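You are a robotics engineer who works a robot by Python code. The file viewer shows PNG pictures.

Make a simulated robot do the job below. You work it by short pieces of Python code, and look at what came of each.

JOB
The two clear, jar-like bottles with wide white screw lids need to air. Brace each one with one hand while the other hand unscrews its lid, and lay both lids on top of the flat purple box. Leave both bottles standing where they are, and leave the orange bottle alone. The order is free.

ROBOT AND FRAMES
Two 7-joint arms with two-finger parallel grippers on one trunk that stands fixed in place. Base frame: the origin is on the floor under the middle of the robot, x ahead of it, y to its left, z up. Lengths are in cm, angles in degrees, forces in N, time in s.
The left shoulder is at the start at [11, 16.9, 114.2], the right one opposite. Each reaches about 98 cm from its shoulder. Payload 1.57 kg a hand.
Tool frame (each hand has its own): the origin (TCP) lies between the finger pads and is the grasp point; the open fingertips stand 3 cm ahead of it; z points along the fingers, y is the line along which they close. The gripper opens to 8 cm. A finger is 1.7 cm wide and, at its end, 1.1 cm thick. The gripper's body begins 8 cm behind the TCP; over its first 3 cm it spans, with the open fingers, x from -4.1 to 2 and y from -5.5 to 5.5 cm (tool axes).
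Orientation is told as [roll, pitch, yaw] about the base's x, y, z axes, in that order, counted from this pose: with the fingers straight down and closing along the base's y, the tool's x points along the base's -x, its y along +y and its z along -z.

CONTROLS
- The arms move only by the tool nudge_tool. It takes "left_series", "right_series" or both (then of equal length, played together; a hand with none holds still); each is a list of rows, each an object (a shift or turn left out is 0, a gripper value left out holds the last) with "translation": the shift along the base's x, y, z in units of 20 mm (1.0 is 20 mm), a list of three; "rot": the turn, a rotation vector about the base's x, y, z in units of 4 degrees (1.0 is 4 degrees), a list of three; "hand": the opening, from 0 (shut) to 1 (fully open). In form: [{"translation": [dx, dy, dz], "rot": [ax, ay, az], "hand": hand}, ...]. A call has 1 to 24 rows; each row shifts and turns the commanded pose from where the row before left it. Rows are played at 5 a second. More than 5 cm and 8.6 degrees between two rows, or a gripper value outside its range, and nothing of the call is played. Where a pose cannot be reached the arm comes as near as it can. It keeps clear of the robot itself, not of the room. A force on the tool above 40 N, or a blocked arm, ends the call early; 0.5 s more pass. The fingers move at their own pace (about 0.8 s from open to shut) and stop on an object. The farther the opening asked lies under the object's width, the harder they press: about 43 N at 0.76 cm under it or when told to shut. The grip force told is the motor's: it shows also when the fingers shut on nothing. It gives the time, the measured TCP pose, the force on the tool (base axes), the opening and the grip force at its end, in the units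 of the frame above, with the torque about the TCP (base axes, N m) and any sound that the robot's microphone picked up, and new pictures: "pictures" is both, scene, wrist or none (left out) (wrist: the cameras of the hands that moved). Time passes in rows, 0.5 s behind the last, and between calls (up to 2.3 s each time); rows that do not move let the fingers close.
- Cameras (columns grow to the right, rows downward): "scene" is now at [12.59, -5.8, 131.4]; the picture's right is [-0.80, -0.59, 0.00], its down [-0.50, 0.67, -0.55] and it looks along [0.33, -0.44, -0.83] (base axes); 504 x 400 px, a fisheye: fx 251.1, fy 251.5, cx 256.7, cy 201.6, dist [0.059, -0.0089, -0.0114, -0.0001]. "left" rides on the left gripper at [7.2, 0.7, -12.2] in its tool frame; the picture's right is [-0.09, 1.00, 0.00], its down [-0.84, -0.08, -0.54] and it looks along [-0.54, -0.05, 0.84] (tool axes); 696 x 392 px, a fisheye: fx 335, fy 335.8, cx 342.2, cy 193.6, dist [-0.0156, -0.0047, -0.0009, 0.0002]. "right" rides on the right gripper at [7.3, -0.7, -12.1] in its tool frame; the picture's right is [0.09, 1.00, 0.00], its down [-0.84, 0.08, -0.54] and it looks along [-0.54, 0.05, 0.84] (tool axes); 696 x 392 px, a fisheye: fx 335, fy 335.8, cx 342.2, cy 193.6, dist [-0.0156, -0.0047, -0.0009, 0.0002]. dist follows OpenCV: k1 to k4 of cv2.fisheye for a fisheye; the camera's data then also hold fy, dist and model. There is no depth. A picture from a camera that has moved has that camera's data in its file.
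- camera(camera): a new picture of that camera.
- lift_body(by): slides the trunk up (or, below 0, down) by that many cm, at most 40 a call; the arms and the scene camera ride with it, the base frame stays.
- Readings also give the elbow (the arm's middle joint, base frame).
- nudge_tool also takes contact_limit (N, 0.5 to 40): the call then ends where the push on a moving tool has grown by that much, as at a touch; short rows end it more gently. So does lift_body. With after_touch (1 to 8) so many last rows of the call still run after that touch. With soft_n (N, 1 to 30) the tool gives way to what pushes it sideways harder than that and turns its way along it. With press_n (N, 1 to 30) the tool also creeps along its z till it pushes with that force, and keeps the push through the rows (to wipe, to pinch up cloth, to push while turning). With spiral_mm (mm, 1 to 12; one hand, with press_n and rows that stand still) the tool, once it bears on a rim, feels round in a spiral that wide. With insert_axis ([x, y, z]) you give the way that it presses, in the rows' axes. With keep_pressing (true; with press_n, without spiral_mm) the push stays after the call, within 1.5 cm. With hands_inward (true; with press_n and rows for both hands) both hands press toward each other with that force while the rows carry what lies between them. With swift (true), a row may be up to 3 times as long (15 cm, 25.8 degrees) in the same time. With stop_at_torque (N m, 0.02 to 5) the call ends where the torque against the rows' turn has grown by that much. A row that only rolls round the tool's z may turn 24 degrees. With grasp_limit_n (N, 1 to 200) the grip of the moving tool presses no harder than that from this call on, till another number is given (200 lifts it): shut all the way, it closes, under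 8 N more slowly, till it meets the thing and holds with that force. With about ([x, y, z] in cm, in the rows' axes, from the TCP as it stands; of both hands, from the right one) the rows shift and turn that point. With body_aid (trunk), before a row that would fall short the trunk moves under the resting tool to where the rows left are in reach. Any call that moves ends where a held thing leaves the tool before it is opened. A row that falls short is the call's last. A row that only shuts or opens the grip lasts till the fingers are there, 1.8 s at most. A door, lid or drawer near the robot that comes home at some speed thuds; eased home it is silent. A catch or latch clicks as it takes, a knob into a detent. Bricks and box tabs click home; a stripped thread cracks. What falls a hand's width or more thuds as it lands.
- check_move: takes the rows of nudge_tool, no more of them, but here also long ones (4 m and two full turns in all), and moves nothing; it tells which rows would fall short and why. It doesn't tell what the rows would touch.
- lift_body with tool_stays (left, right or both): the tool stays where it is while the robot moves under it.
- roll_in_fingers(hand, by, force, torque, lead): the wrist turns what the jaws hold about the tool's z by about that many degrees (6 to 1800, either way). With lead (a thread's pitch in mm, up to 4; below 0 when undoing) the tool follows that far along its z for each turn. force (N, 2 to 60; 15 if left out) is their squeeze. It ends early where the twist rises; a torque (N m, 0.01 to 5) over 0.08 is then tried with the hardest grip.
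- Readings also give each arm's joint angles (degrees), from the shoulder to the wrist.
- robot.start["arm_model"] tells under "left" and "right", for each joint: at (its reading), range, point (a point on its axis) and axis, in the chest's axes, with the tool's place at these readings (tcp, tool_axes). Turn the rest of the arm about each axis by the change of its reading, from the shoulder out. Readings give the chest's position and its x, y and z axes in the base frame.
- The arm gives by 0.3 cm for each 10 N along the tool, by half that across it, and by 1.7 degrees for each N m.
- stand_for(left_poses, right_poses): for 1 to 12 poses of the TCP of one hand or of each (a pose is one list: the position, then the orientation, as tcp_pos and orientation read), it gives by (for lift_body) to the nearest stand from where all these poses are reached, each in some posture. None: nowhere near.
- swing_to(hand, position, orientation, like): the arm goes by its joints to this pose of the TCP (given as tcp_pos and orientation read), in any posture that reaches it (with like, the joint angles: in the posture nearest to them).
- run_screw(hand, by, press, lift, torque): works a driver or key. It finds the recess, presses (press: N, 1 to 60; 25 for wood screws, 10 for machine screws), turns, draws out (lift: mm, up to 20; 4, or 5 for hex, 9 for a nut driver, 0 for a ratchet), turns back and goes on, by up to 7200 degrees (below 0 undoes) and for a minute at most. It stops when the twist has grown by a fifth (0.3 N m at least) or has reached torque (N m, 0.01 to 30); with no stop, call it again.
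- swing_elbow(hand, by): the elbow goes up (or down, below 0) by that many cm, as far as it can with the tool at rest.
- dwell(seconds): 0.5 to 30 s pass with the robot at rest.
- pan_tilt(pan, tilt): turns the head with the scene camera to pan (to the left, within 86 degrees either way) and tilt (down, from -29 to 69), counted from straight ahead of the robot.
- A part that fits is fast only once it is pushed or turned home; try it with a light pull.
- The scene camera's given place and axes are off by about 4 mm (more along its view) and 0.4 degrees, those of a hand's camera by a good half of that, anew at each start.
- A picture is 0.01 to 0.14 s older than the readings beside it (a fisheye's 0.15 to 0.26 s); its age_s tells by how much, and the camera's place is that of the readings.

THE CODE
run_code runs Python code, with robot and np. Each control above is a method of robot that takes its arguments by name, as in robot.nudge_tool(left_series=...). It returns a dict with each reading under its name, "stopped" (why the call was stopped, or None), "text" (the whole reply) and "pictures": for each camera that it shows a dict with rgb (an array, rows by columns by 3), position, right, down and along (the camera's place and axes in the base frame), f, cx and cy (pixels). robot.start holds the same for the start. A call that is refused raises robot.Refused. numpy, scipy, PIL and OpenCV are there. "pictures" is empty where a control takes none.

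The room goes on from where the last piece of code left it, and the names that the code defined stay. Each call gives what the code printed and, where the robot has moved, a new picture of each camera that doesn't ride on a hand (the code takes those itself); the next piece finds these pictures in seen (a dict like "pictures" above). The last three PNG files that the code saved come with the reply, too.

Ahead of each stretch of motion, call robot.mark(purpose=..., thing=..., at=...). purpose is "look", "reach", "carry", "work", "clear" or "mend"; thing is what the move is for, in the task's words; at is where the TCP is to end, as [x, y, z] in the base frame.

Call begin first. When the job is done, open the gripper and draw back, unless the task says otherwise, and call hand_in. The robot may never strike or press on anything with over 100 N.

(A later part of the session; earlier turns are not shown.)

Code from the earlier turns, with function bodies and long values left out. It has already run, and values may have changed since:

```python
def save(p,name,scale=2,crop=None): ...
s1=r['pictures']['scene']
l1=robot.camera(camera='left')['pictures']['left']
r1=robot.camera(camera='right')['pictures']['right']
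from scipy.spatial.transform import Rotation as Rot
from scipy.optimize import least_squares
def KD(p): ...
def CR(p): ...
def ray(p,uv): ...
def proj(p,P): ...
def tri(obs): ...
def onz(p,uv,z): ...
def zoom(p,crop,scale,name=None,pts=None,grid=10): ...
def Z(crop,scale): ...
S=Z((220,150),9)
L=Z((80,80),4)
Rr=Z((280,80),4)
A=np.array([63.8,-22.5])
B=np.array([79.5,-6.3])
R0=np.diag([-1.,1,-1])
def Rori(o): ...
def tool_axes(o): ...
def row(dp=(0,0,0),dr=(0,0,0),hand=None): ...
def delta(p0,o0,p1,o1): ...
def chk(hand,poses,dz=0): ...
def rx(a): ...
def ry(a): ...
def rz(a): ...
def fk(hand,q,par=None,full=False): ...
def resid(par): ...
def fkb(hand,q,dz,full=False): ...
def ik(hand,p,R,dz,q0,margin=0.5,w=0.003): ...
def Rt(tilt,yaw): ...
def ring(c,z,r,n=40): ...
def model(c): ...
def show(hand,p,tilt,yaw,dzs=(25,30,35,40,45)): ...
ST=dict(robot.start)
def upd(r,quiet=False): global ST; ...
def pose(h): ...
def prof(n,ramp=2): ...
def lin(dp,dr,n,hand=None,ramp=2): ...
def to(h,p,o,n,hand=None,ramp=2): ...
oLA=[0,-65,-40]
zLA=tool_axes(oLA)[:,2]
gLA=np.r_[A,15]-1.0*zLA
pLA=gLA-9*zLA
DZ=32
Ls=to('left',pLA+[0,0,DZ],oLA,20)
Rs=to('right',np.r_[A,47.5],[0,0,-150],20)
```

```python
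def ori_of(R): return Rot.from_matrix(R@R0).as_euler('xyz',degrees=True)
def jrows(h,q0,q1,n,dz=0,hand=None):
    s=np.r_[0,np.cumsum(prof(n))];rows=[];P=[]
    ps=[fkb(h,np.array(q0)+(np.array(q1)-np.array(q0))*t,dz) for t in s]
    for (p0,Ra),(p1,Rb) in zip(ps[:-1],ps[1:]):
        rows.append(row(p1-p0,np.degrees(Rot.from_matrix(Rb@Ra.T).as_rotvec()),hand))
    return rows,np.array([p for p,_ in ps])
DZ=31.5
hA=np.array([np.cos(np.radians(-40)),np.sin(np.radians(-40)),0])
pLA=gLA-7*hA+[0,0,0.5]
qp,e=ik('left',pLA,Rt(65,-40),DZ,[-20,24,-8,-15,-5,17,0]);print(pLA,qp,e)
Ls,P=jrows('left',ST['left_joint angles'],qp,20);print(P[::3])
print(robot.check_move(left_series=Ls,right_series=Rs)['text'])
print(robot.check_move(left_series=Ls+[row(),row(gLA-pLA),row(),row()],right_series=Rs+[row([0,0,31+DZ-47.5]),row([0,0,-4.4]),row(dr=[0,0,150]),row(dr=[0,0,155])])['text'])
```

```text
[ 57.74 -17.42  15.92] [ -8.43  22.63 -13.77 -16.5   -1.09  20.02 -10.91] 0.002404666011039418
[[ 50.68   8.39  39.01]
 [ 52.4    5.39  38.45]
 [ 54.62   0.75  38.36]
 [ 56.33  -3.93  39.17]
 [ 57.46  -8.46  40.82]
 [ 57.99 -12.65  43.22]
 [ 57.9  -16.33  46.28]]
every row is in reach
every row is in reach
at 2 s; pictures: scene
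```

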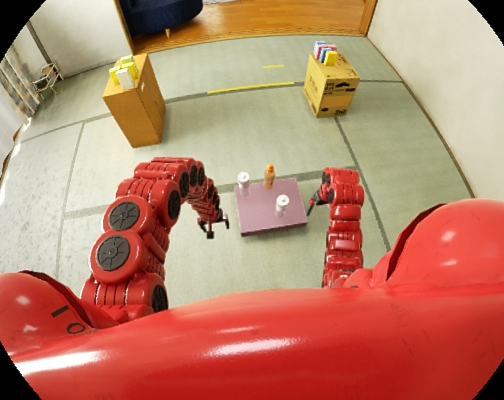

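```python
Rs=to('right',np.r_[A,54],[0,0,-150],20)
c=robot.check_move(left_series=Ls,right_series=Rs)['text'];print(c)
assert c.startswith('every')
robot.mark(purpose="reach",thing="near clear bottle and its lid",at=[63.8,-22.5,32])
r=upd(robot.nudge_tool(left_series=Ls,right_series=Rs,pictures='wrist'))
l2,r2=r['pictures']['left'],r['pictures']['right']
ok=(not r['stopped']) and np.linalg.norm(pose('left')[0]-(pLA+[0,0,DZ]))<1 and np.linalg.norm(pose('right')[0]-np.r_[A,54])<1
if ok:
    r=upd(robot.lift_body(by=-22))
    l3=robot.camera(camera='left')['pictures']['left'];r3=robot.camera(camera='right')['pictures']['right']
    M=np.vstack([model(A),model(B)])
    zoom(l3,(0,0,696,392),2,'l.png',M,20);zoom(r3,(0,0,696,392),2,'r.png',M,20);zoom(r2,(0,0,696,392),2,'r2.png',M,20)
```

```text
every row is in reach
time_s: 6.8
left_tcp_pos: [57.83, -17.33, 47.61]
left_orientation: [0.1, -64.8, -39.9]
left_force: [0.3, -0.2, 0.3]
left_ft_torque: [0.05, 0.01, 0.01]
left_opening: 7.99
left_grasp_force: 0.1
left_joint angles: [16.7, 18.6, -23.0, -12.8, -4.5, 15.8, -25.3]
left_elbow: [37.54, 6.93, 75.1]
right_tcp_pos: [63.8, -22.59, 53.94]
right_orientation: [0.1, -0.4, -149.7]
right_force: [-0.2, -0.2, -0.2]
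right_ft_torque: [0.0, 0.04, 0.0]
right_opening: 7.99
right_grasp_force: 0.0
right_joint angles: [24.8, 15.7, -14.1, 13.1, -19.5, -34.1, 142.2]
right_elbow: [44.15, -19.7, 80.4]
left joints allow a turn about the tool's z of: [160.0, -210.0]
right joints allow a turn about the tool's z of: [30.0, -330.0]
trunk travel left (down, up): [-45.6, 43.4]
chest position: [0.15, -0.13, 105.59]
chest axes: [[1.0, 0.0, -0.0029], [0.0, 1.0, 0.0006], [0.0029, -0.0006, 1.0]]
head pan, tilt: [-10.1, 63.9]
time_s: 10.0
left_tcp_pos: [57.88, -17.5, 25.77]
left_orientation: [0.1, -64.8, -40.0]
left_force: [-0.5, 0.2, -0.1]
left_ft_torque: [-0.02, -0.02, 0.0]
left_opening: 7.99
left_grasp_force: 0.0
left_joint angles: [16.9, 18.5, -23.1, -12.7, -4.6, 15.6, -25.5]
left_elbow: [37.1, 6.78, 53.04]
right_tcp_pos: [63.72, -22.42, 32.1]
right_orientation: [0.0, -0.4, -149.7]
right_force: [0.6, 1.0, -0.2]
right_ft_torque: [0.03, 0.0, -0.01]
right_opening: 7.99
right_grasp_force: 0.1
right_joint angles: [24.3, 15.7, -13.8, 13.1, -19.1, -34.1, 142.2]
right_elbow: [44.22, -19.76, 58.28]
trunk travel left (down, up): [-23.6, 65.4]
chest position: [0.26, -0.05, 83.73]
chest axes: [[1.0, 0.0, -0.0028], [0.0, 1.0, 0.0005], [0.0028, -0.0005, 1.0]]
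head pan, tilt: [-10.1, 64.0]
at 10 s; pictures: scene, l.png, r.png, r2.png
```

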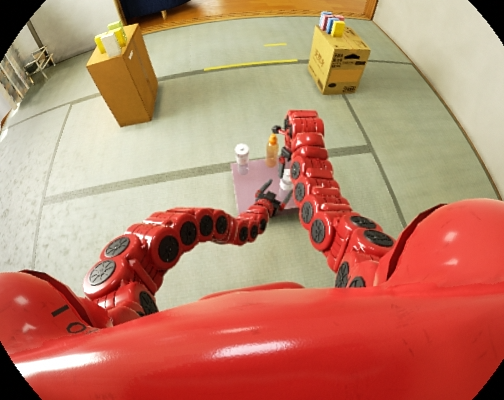

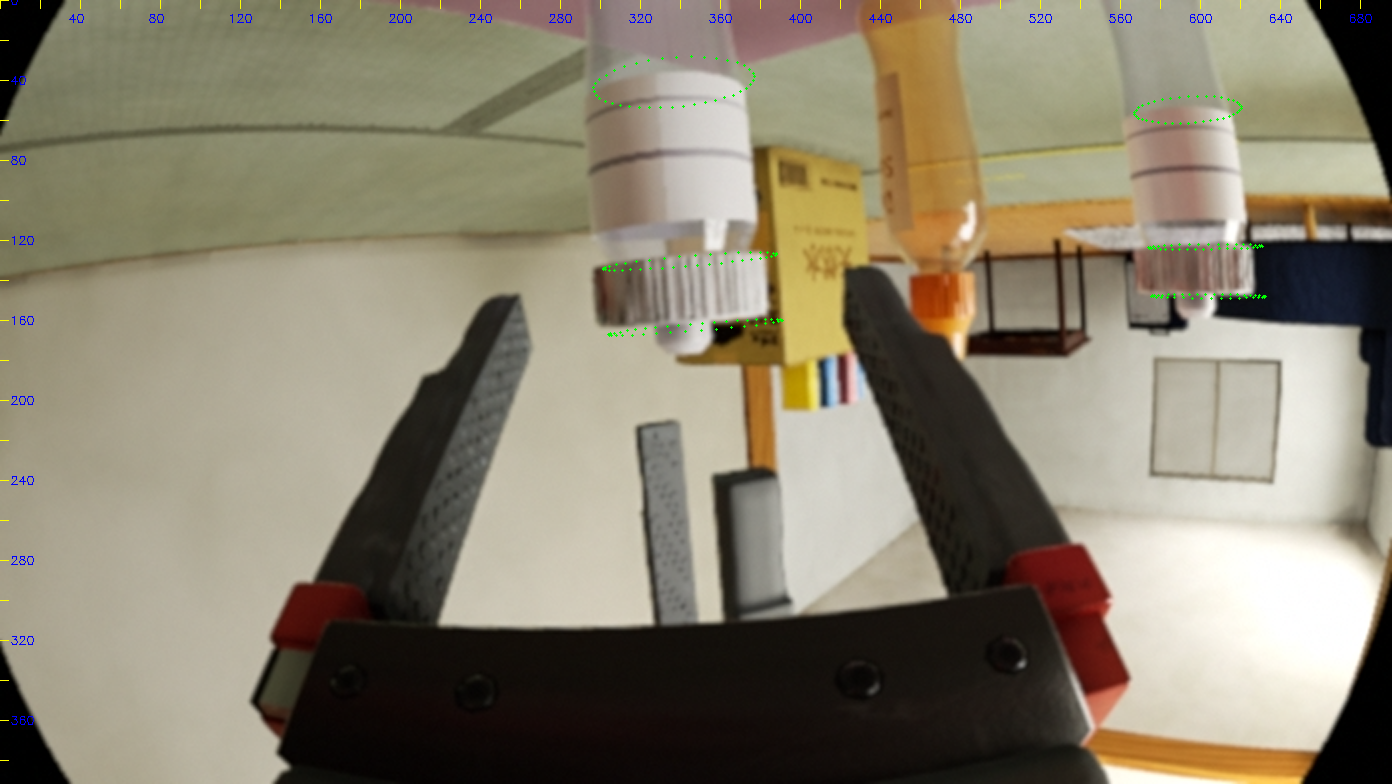

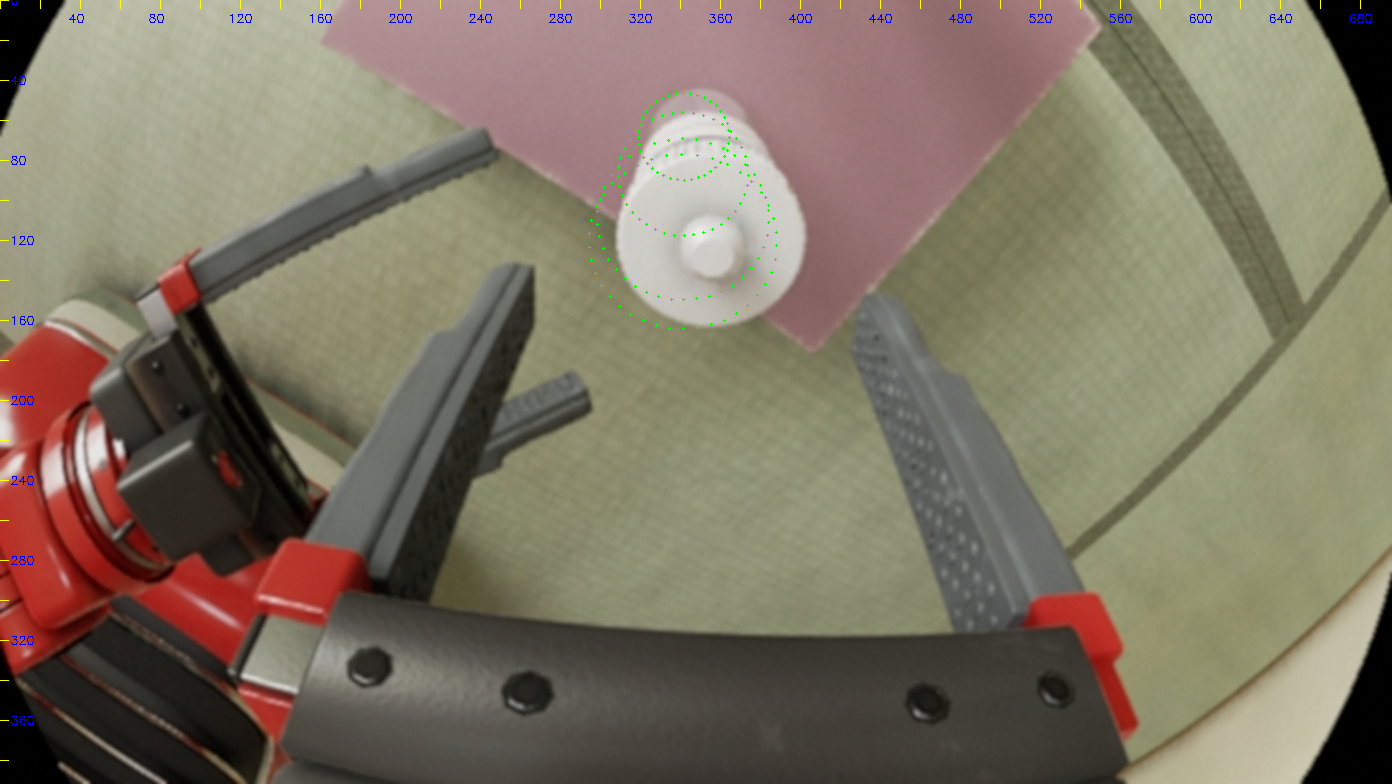

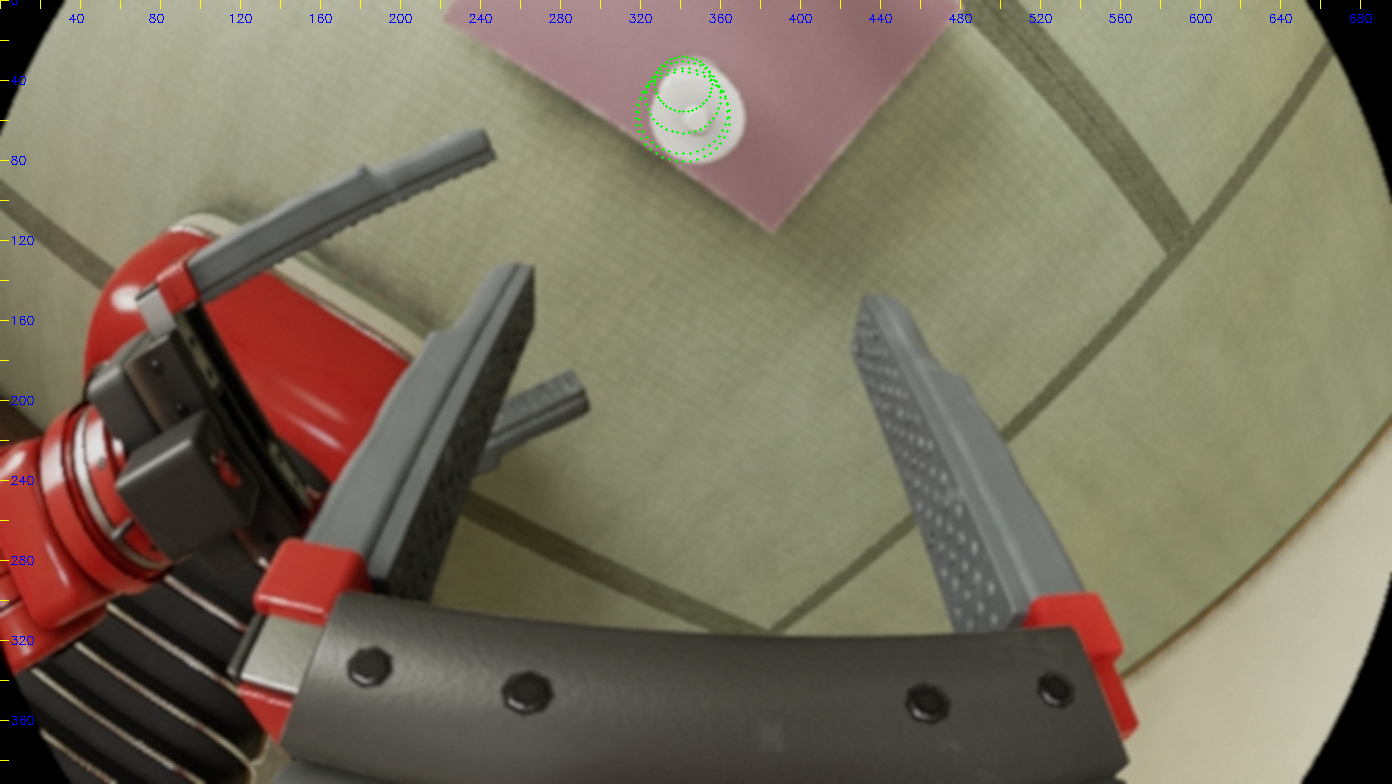

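```python
s3=seen['scene']
zoom(l3,(230,0,500,260),4,'l.png');zoom(r3,(200,30,470,220),5,'r.png');zoom(l2,(0,0,696,392),2,'l2.png',M,20)
```

```text
at 10 s; pictures: l.png, r.png, l2.png
```

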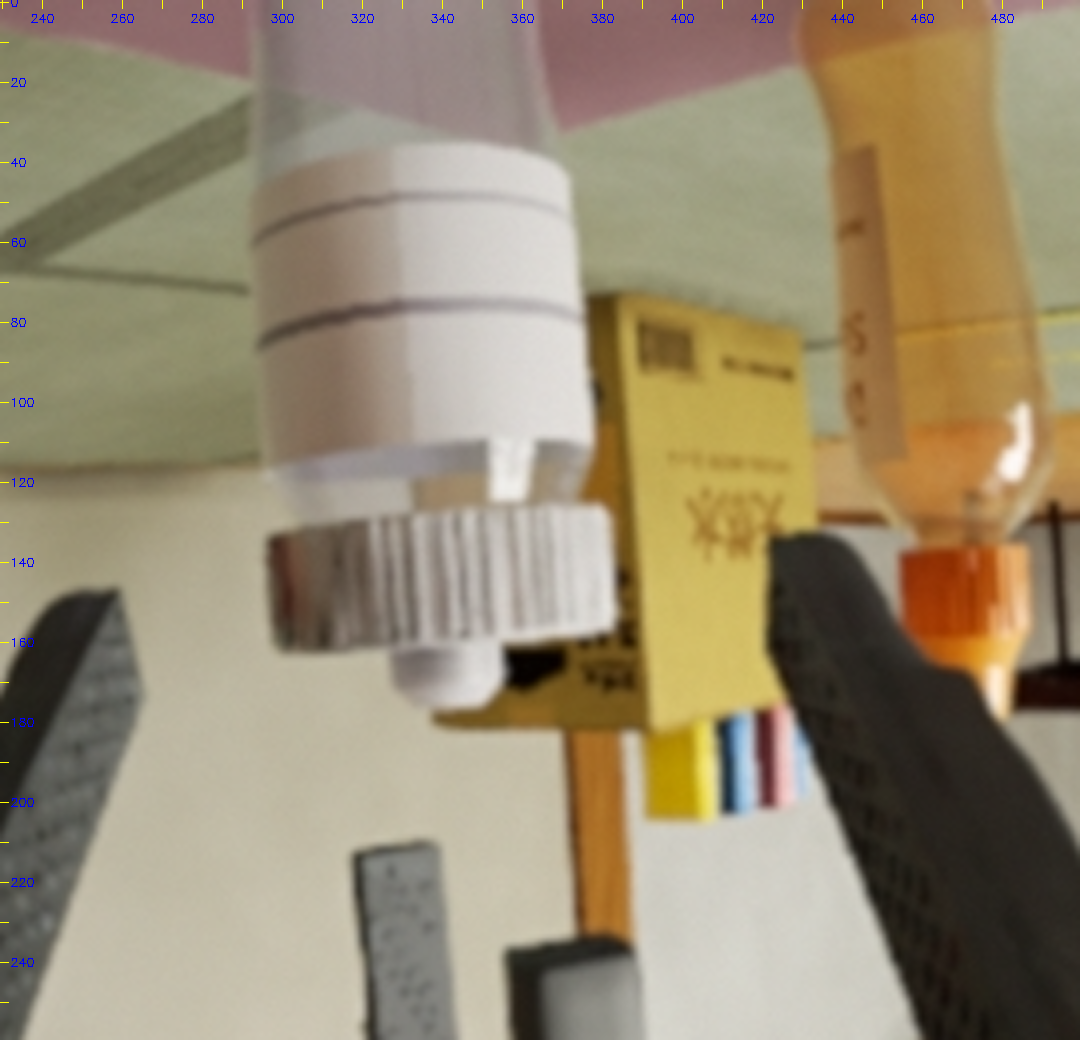

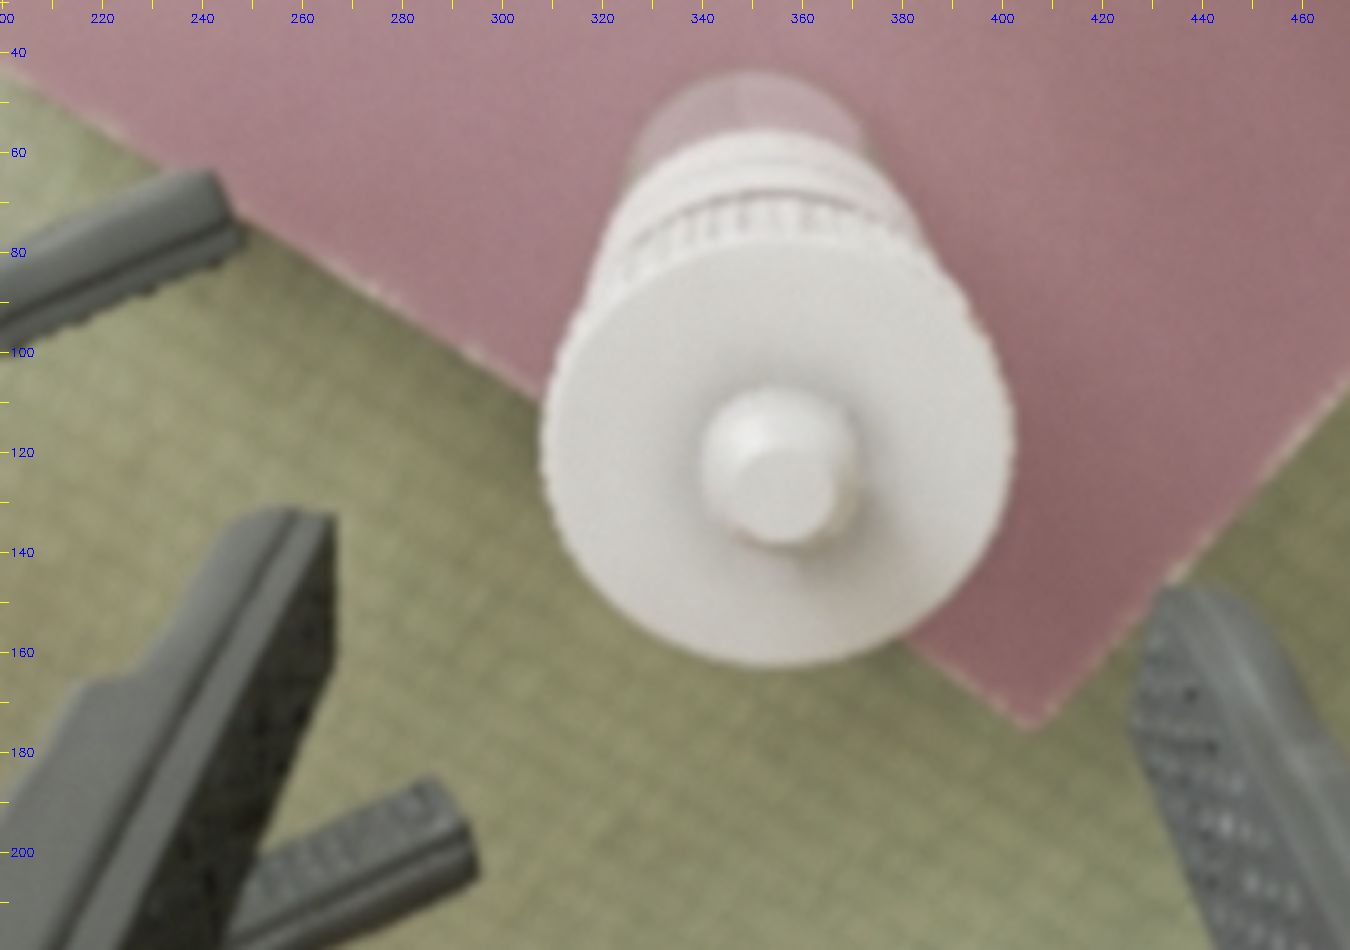

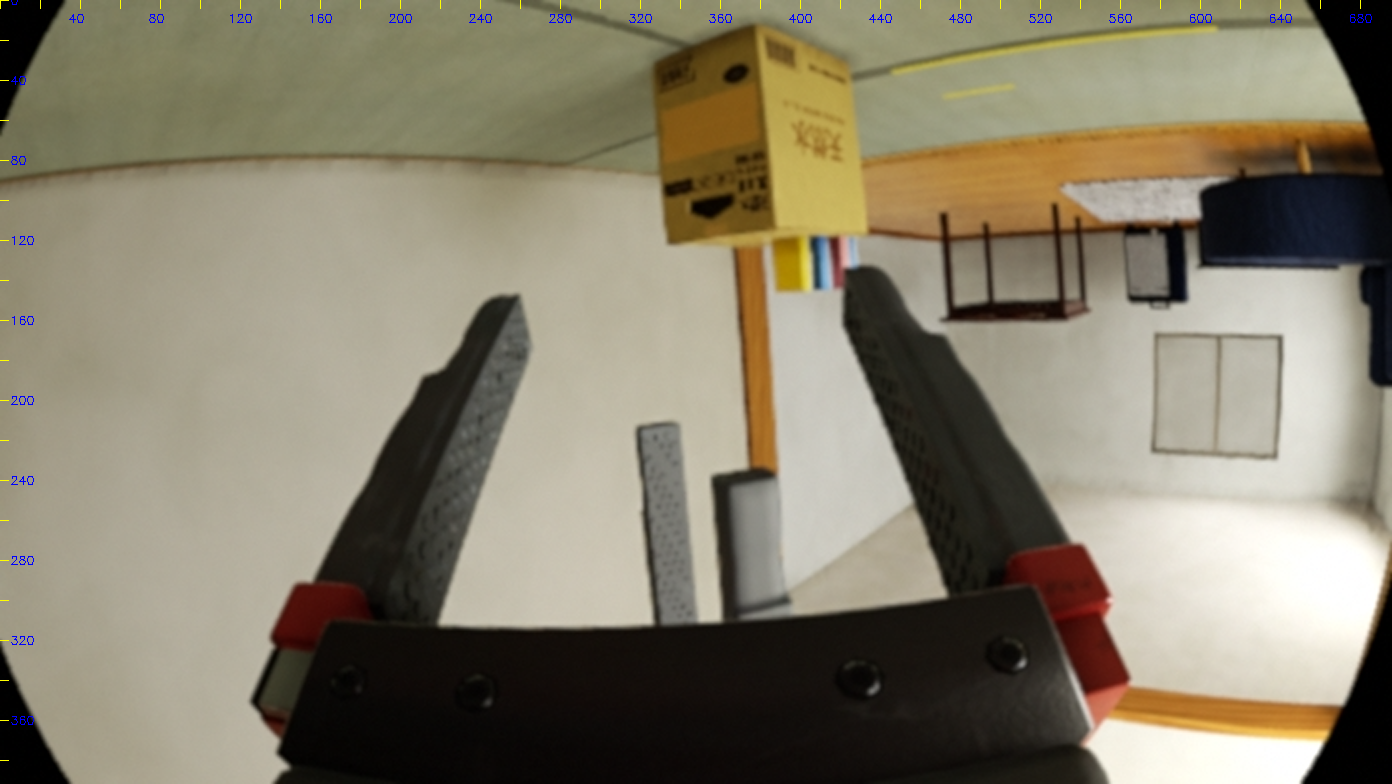

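```python
zoom(l3,(540,0,660,170),6,'l.png');zoom(r2,(200,0,420,140),6,'r.png');zoom(s3,(220,120,330,230),9,'s.png',M)
```

```text
at 10 s; pictures: l.png, r.png, s.png
```

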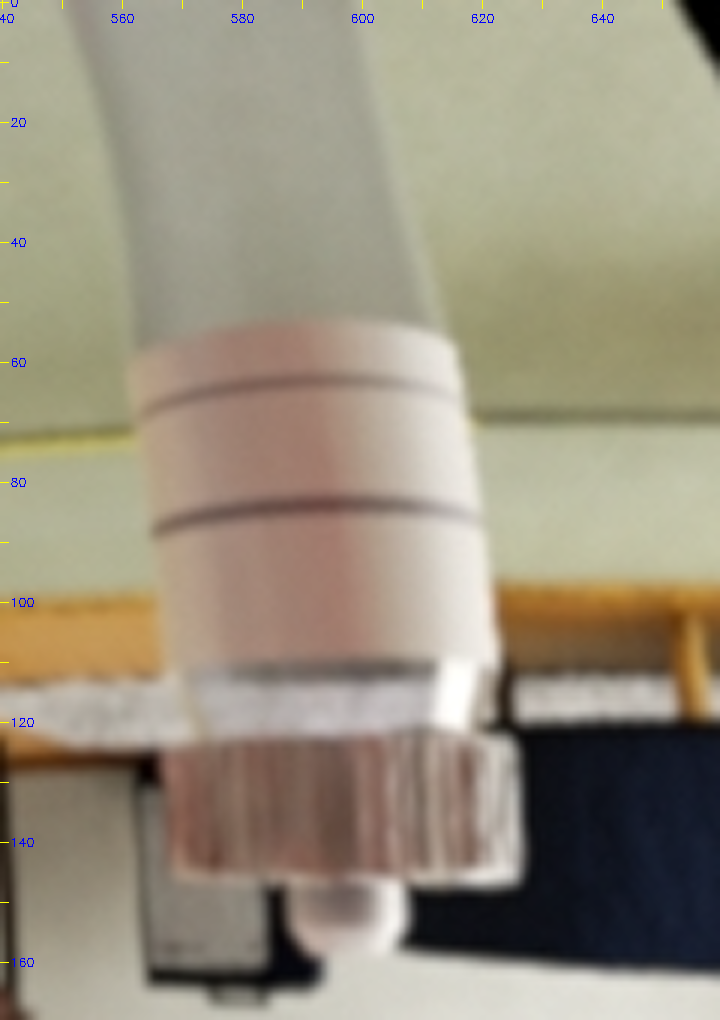

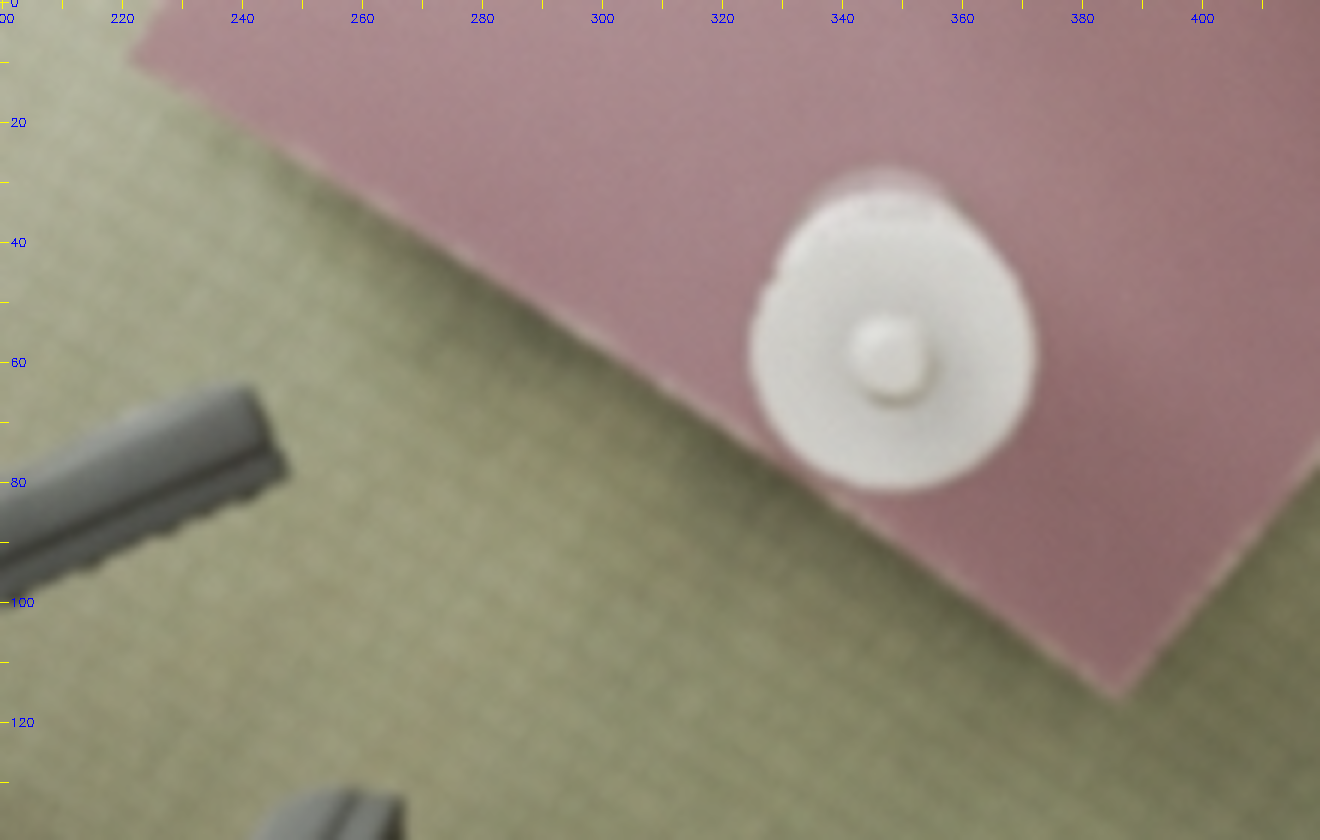

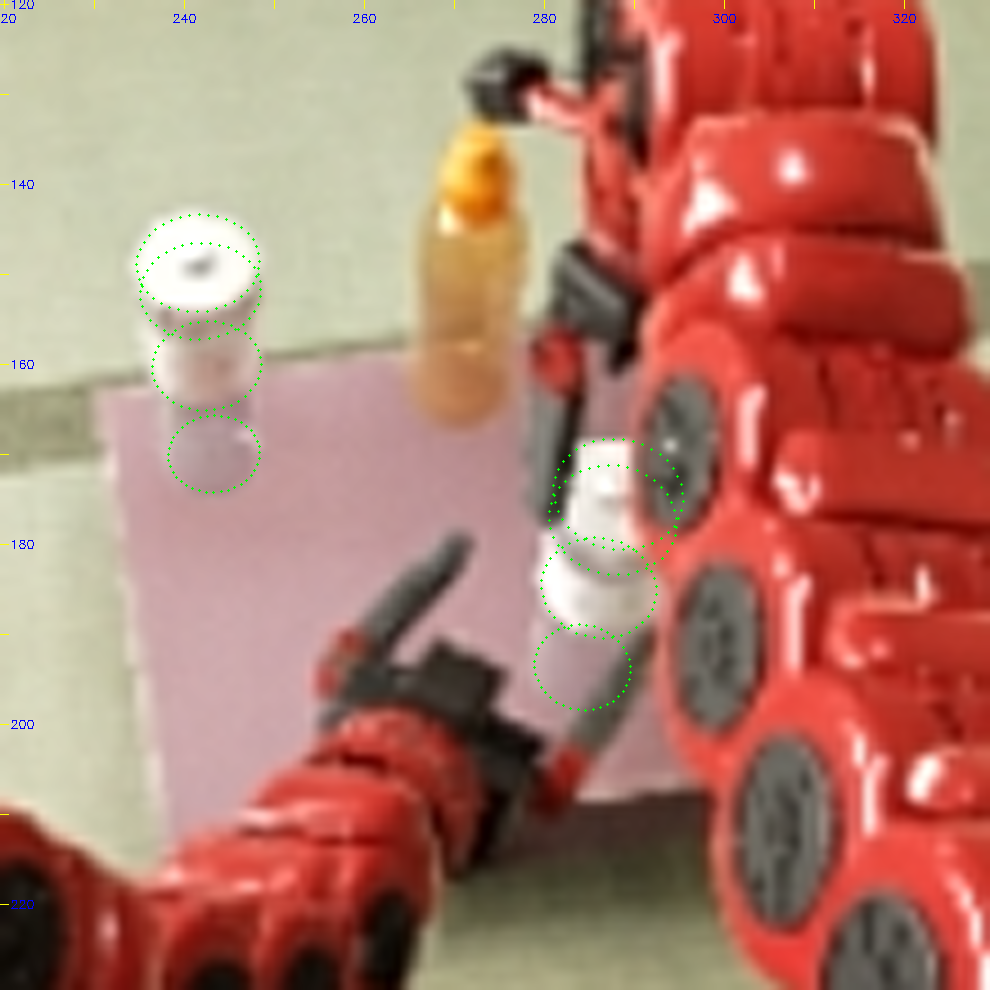

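```python
L3=Z((230,0),4);R3=Z((200,30),5);L3b=Z((540,0),6);R2=Z((200,0),6);S3=Z((220,120),9);F=Z((0,0),2)
def corr(p,d):
    q=dict(p);C=CR(p);C2=C@Rot.from_rotvec(np.radians(d[:3])).as_matrix()
    q['position']=np.array(p['position'])+C@d[3:];q['right'],q['down'],q['along']=C2.T
    return q
pL3,pR3=pose('left'),pose('right')
def tp(ps,v): return ps[0]+tool_axes(ps[1])@np.array(v,float)
OBS=[('s',s1,'nl',S(188,745)),('l',l1,'nl',L(797,133)),('r',r1,'nl',Rr(916,205)),('r',r2,'nl',R2(123,62)),('r',r3,'nl',F(320,42)),
('s',s1,'nr',S(790,648)),('l',l1,'nr',L(45,257)),('r',r1,'nr',Rr(103,102)),('r',r2,'nr',R2(1118,703)),('r',r3,'nr',R3(1030,735)),
('s',s1,'fl',S(127,328)),('l',l1,'fl',L(907,725)),('s',s3,'fl',S3(95,390)),
('s',s1,'fr',S(680,248)),('l',l1,'fr',L(255,728)),('r',r1,'fr',Rr(80,640)),('r',r3,'fr',F(1101,30)),
('s',s1,'A',S(567,451)),('l',l1,'A',L(116,620)),('r',r1,'A',Rr(478,517)),('r',r2,'A',R2(893,355)),('r',r3,'A',R3(778,460)),('l',l3,'A',L3(447,643)),
('s',s1,'B',S(212,245)),('s',s3,'B',S3(198,261)),('l',l3,'B',L3b(349,882))]
TIPS=[('l',l3,pL3,(1,-1),L3(120,588)),('l',l3,pL3,(-1,-1),L3(145,695)),('l',l3,pL3,(1,1),L3(771,537)),('l',l3,pL3,(-1,1),L3(768,650)),
('r',r3,pR3,(1,-1),R3(335,513)),('r',r3,pR3,(-1,-1),R3(337,660)),('r',r3,pR3,(1,1),R3(1158,585)),('r',r3,pR3,(-1,1),R3(1128,725)),
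('l',l3,pR3,(-1,1),L3(360,853)),('l',l3,pR3,(1,1),L3(438,841)),
('r',r3,pL3,(1,1),R3(247,238)),('r',r3,pL3,(1,-1),R3(435,775)),('r',r3,pL3,(-1,-1),R3(463,818))]
def unpack(x):
    D={'l':x[0:6],'r':x[6:12],'s':x[12:18]}
    P={k:np.r_[x[18+2*i:20+2*i],x[30]] for i,k in enumerate(['nl','nr','fl','fr'])}
    P['A']=np.r_[x[26:28],x[31]];P['B']=np.r_[x[28:30],x[31]]
    return D,P,x[32:35]
def res(x,wt=1):
    D,P,t=unpack(x);o=[]
    for c,p,k,uv in OBS: o+=list((proj(corr(p,D[c]),P[k])[0]-uv)/0.7)
    for c,p,ps,s,uv in TIPS: o+=list(wt*(proj(corr(p,D[c]),tp(ps,[s[0]*t[0],s[1]*t[1],t[2]]))[0]-uv)/0.8)
    for c in D: o+=list(D[c]/(0.4 if c=='s' else 0.25))
    o+=list((t-[0.85,4,3])/0.06)
    return np.array(o)
x0=np.r_[np.zeros(18),57,-1,57,-36,84,-1,84,-36,A,B,8.9,25.2,.85,4,3]
for wt in (0,1):
    o=least_squares(res,x0,args=(wt,));DC,PT,t=unpack(o.x);print(DC,PT,t);print(o.fun)
```

```text
{'l': array([-0.15, -0.01, -0.31,  0.27, -0.07, -0.26]), 'r': array([ 0.29, -0.22,  0.06, -0.3 ,  0.04,  0.03]), 's': array([ 0.13,  0.24, -0.15,  0.01,  0.  , -0.02])} {'nl': array([57.43, -0.89,  8.01]), 'nr': array([ 57.13, -36.66,   8.01]), 'fl': array([85.3 , -1.12,  8.01]), 'fr': array([ 84.92, -37.03,   8.01]), 'A': array([ 64.1 , -22.88,  25.03]), 'B': array([79.81, -6.55, 25.03])} [0.85 4.   3.  ]
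[-0.03  0.01 -0.07 -0.06 -0.07  0.48  0.92 -0.5  -0.82  0.56  0.15 -0.09 -0.27  0.05  0.36 -0.31 -0.2  -0.55  0.39  0.26 -0.2  -0.39 -0.06  0.1
  0.04  0.57  0.66 -0.1   0.79  0.31 -1.02 -0.56 -0.41 -0.26  0.04 -0.2  -0.7   0.46  0.27 -0.17  0.18  0.32 -0.09  0.17  0.42 -0.45  0.2  -0.37
 -0.63  0.44 -0.11  0.05  0.   -0.    0.    0.   -0.   -0.   -0.    0.   -0.   -0.    0.   -0.   -0.   -0.   -0.   -0.    0.    0.    0.    0.
 -0.    0.    0.   -0.    0.    0.   -0.61 -0.02 -1.25  1.09 -0.27 -1.04  1.16 -0.88  0.24 -1.21  0.18  0.11  0.32  0.61 -0.37  0.02  0.01 -0.04
  0.    0.    0.  ]
{'l': array([-0.07,  0.17, -0.39,  0.14, -0.01, -0.2 ]), 'r': array([ 0.23,  0.08, -0.27, -0.48,  0.02,  0.05]), 's': array([ 0.12,  0.21, -0.2 ,  0.05,  0.01,  0.01])} {'nl': array([57.29, -0.92,  8.08]), 'nr': array([ 57.19, -36.62,   8.08]), 'fl': array([85.2 , -1.03,  8.08]), 'fr': array([ 84.92, -36.79,   8.08]), 'A': array([ 64.03, -22.83,  25.04]), 'B': array([79.78, -6.59, 25.04])} [0.8  4.11 2.89]
[ 0.14  0.2  -0.74 -1.44 -0.31  0.86  0.9  -1.17 -0.89 -0.14  0.12 -0.3  -1.1   0.09  0.48 -0.26 -0.44 -0.88  0.39  0.23 -0.29 -0.34 -0.14  0.13
 -0.08  0.61  0.24 -0.14  0.67  0.65 -0.93 -0.74 -0.41 -0.16  0.02 -0.06 -1.62 -0.44  0.46 -0.44  0.11  0.29  0.42  0.85  1.82 -0.92  0.43 -0.44
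 -0.37  0.35 -0.    0.34 -0.3  -0.2  -0.61  0.23 -2.15 -0.23 -2.03 -0.24 -0.83 -1.09 -0.98 -1.43 -0.44 -0.61 -1.1  -0.93  3.32  1.1   3.31  1.41
 -1.38  1.34  1.99  1.67  3.08  2.29 -0.29  0.69 -1.56  0.54 -0.03 -0.78  0.9   0.31 -1.07 -1.94  0.07  0.22  0.29  0.52 -0.51  0.13  0.02  0.02
 -0.78  1.85 -1.88]
at 10 s; pictures: none, as the robot has not moved
```

```python
o=least_squares(res,x0,args=(0.4,));DC,PT,t=unpack(o.x);print(DC,PT)
A=PT['A'][:2].copy();B=PT['B'][:2].copy();ZT=PT['A'][2];ZB=PT['nl'][2]
def rz_of(p,uv,c):
    o,d=ray(p,uv);t=((c-o[:2])@d[:2])/(d[:2]@d[:2]);X=o+t*d
    return np.array([np.linalg.norm(X[:2]-c),X[2]])
l3c=corr(l3,DC['l'])
for nm,a,b in [('lid top',(275,650),(618,630)),('lid bot',(266,538),(612,506)),('label top',(265,475),(595,447)),('label bot',(252,195),(568,172)),('waist',(251,40),(538,20))]:
    print(nm,rz_of(l3c,L3(*a),A),rz_of(l3c,L3(*b),A))
print('knob',rz_of(l3c,L3(450,708),A))
for nm,a,b in [('lid bot',(160,742),(518,737)),('waist',(118,190),(400,170)),('low',(72,10),(355,5))]:
    print(nm,rz_of(l3c,L3b(*a),B),rz_of(l3c,L3b(*b),B))
robot.mark(purpose="reach",thing="near clear bottle",at=[57.9,-17.5,15.3])
r=upd(robot.lift_body(by=-10.5,tool_stays='right'))
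def cam(h): return corr(robot.camera(camera=h)['pictures'][h],DC[h[0]])
def model(c): return np.vstack([ring(c,ZT,2.85),ring(c,ZT-1.9,2.85),ring(c,17.1,2.7),ring(c,ZB,2.4)])
M=np.vstack([model(A),model(B)])
l4,r4=cam('left'),cam('right')
zoom(l4,(0,0,696,392),2,'l.png',M,20);zoom(r4,(0,0,696,392),2,'r.png',M,20)
```

```text
{'l': array([-0.1 ,  0.03, -0.34,  0.2 , -0.07, -0.18]), 'r': array([ 0.3 , -0.09, -0.02, -0.4 ,  0.02,  0.14]), 's': array([ 0.11,  0.24, -0.14,  0.04,  0.01,  0.02])} {'nl': array([57.38, -0.93,  7.99]), 'nr': array([ 57.14, -36.64,   7.99]), 'fl': array([85.23, -1.13,  7.99]), 'fr': array([ 84.88, -36.95,   7.99]), 'A': array([ 64.05, -22.87,  25.01]), 'B': array([79.77, -6.63, 25.01])}
lid top [ 2.95 24.9 ] [ 2.83 25.02]
lid bot [ 2.94 23.02] [ 2.88 22.95]
label top [ 2.88 21.97] [ 2.68 21.94]
label bot [ 2.78 17.04] [ 2.66 17.08]
waist [ 2.65 14.02] [ 2.43 14.08]
knob [ 0.09 26.13]
lid bot [ 3.  22.9] [ 2.97 22.88]
waist [ 2.45 14.3 ] [ 2.39 14.34]
low [ 2.54 11.18] [ 2.33 11.58]
time_s: 12.4
left_tcp_pos: [57.81, -17.55, 15.22]
left_orientation: [0.0, -64.8, -40.0]
left_force: [0.1, 0.5, -0.7]
left_ft_torque: [-0.01, 0.0, -0.01]
left_opening: 7.99
left_grasp_force: 0.1
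left_joint angles: [16.5, 18.3, -22.7, -12.5, -5.4, 15.5, -25.3]
left_elbow: [37.38, 6.88, 42.6]
right_tcp_pos: [63.81, -22.52, 32.02]
right_orientation: [0.2, -0.1, -149.9]
right_force: [-0.1, -0.7, 0.3]
right_ft_torque: [-0.01, 0.04, -0.01]
right_opening: 7.99
right_grasp_force: 0.0
right_joint angles: [34.3, 16.5, -24.3, 15.7, -34.0, -39.5, 138.7]
right_elbow: [44.93, -18.58, 54.09]
trunk travel left (down, up): [-13.1, 75.9]
chest position: [0.31, -0.03, 73.41]
chest axes: [[1.0, 0.0, -0.0029], [0.0, 1.0, 0.0006], [0.0029, -0.0006, 1.0]]
head pan, tilt: [-10.1, 63.9]
at 12 s; pictures: scene, l.png, r.png
```

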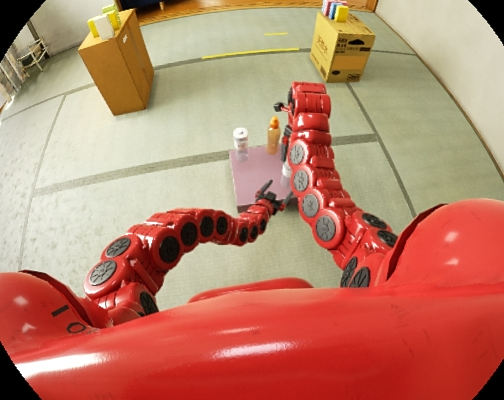

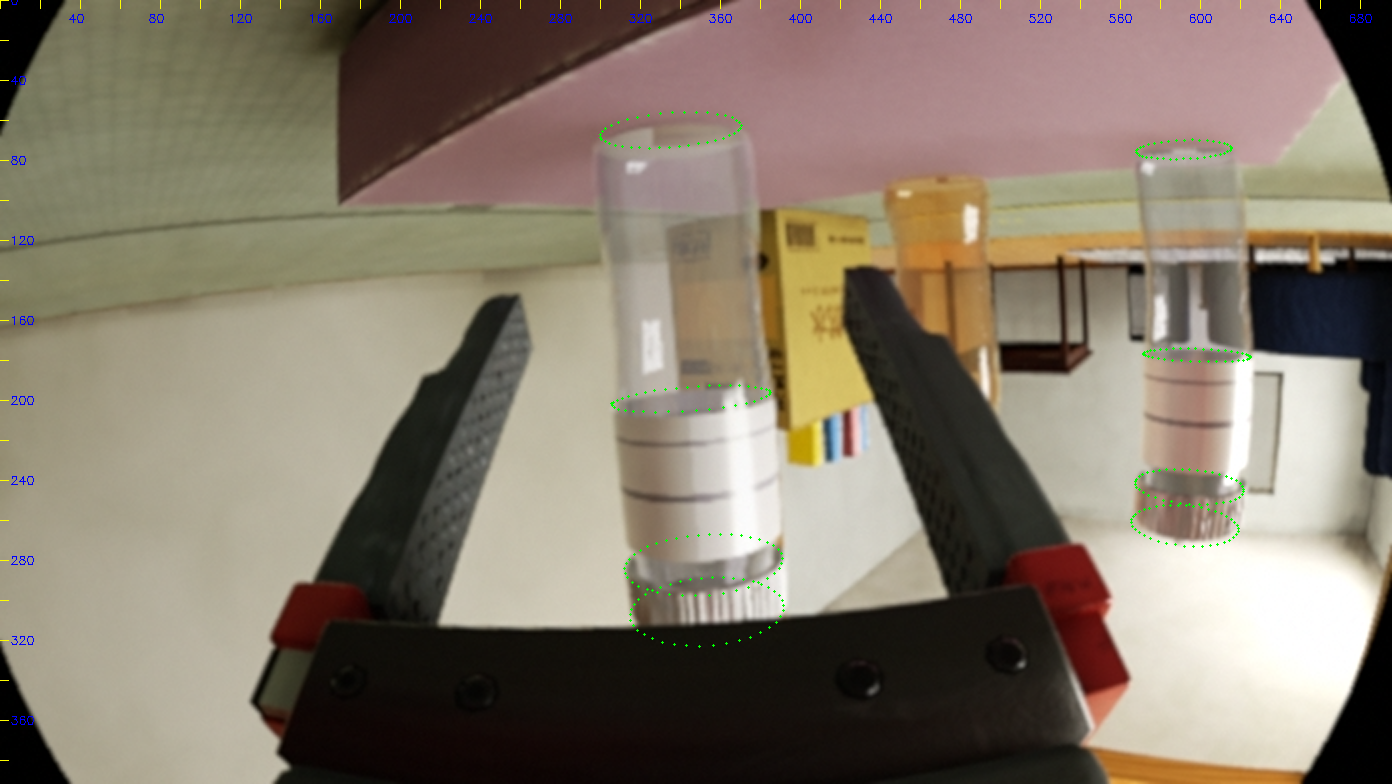

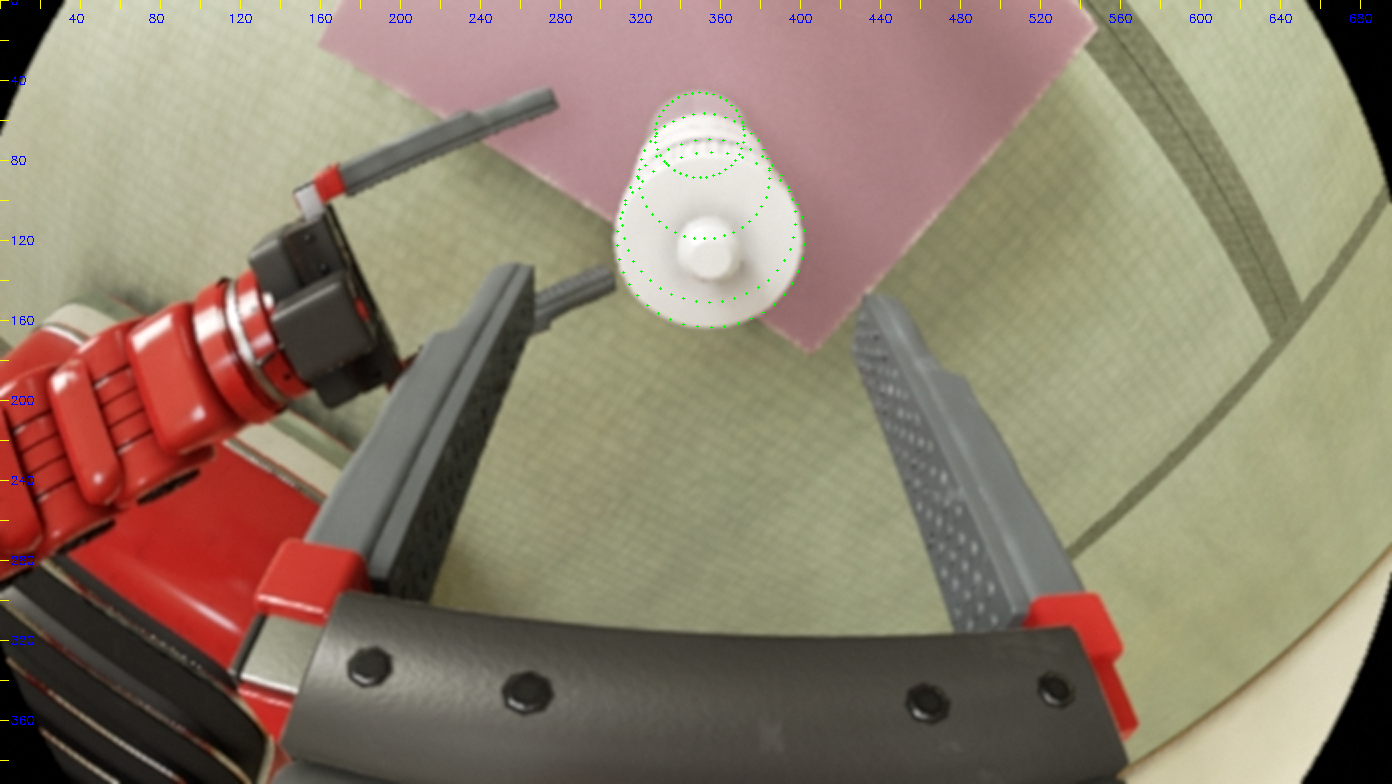

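```python
gLA=np.r_[A,14.0]-0.8*zLA
Ls=to('left',gLA,oLA,8);Rs=to('right',np.r_[A,26.2],[0,0,-165],8)
c=robot.check_move(left_series=Ls,right_series=Rs)['text'];print(c)
assert c.startswith('every')
robot.mark(purpose="reach",thing="near clear bottle and its lid",at=list(map(float,gLA)))
r=upd(robot.nudge_tool(left_series=Ls,right_series=Rs))
if not r['stopped'] and np.linalg.norm(pose('left')[0]-gLA)<0.35:
    r=upd(robot.nudge_tool(left_series=[row(hand=0.8),row(hand=0.68),row(hand=0.58),row(hand=0.45),row(),row()]))
l5,r5=cam('left'),cam('right')
zoom(l5,(0,0,696,392),2,'l.png',M,20);zoom(r5,(0,0,696,392),2,'r.png',M,20)
```

```text
every row is in reach
time_s: 15.2
left_tcp_pos: [63.39, -22.04, 14.28]
left_orientation: [0.1, -64.8, -40.0]
left_force: [0.5, -1.1, 1.0]
left_ft_torque: [-0.02, -0.01, 0.0]
left_opening: 7.99
left_grasp_force: 0.0
left_joint angles: [-22.0, 16.0, -6.0, -2.2, -11.2, 8.2, -0.9]
left_elbow: [35.91, 1.03, 39.1]
right_tcp_pos: [64.07, -22.87, 26.2]
right_orientation: [-0.3, -0.3, -164.9]
right_force: [0.0, 0.0, 0.2]
right_ft_torque: [0.0, 0.01, 0.0]
right_opening: 7.99
right_grasp_force: 0.0
right_joint angles: [38.8, 16.7, -24.0, 11.7, -29.5, -35.1, 158.2]
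right_elbow: [44.68, -20.53, 51.98]
left joints allow a turn about the tool's z of: [180.0, -170.0]
right joints allow a turn about the tool's z of: [10.0, -340.0]
trunk travel left (down, up): [-13.1, 75.9]
chest position: [0.24, -0.16, 73.19]
chest axes: [[1.0, -0.0001, -0.0029], [0.0001, 1.0, 0.0008], [0.0029, -0.0008, 1.0]]
head pan, tilt: [-10.1, 63.9]
at 15 s; pictures: scene, l.png, r.png
```

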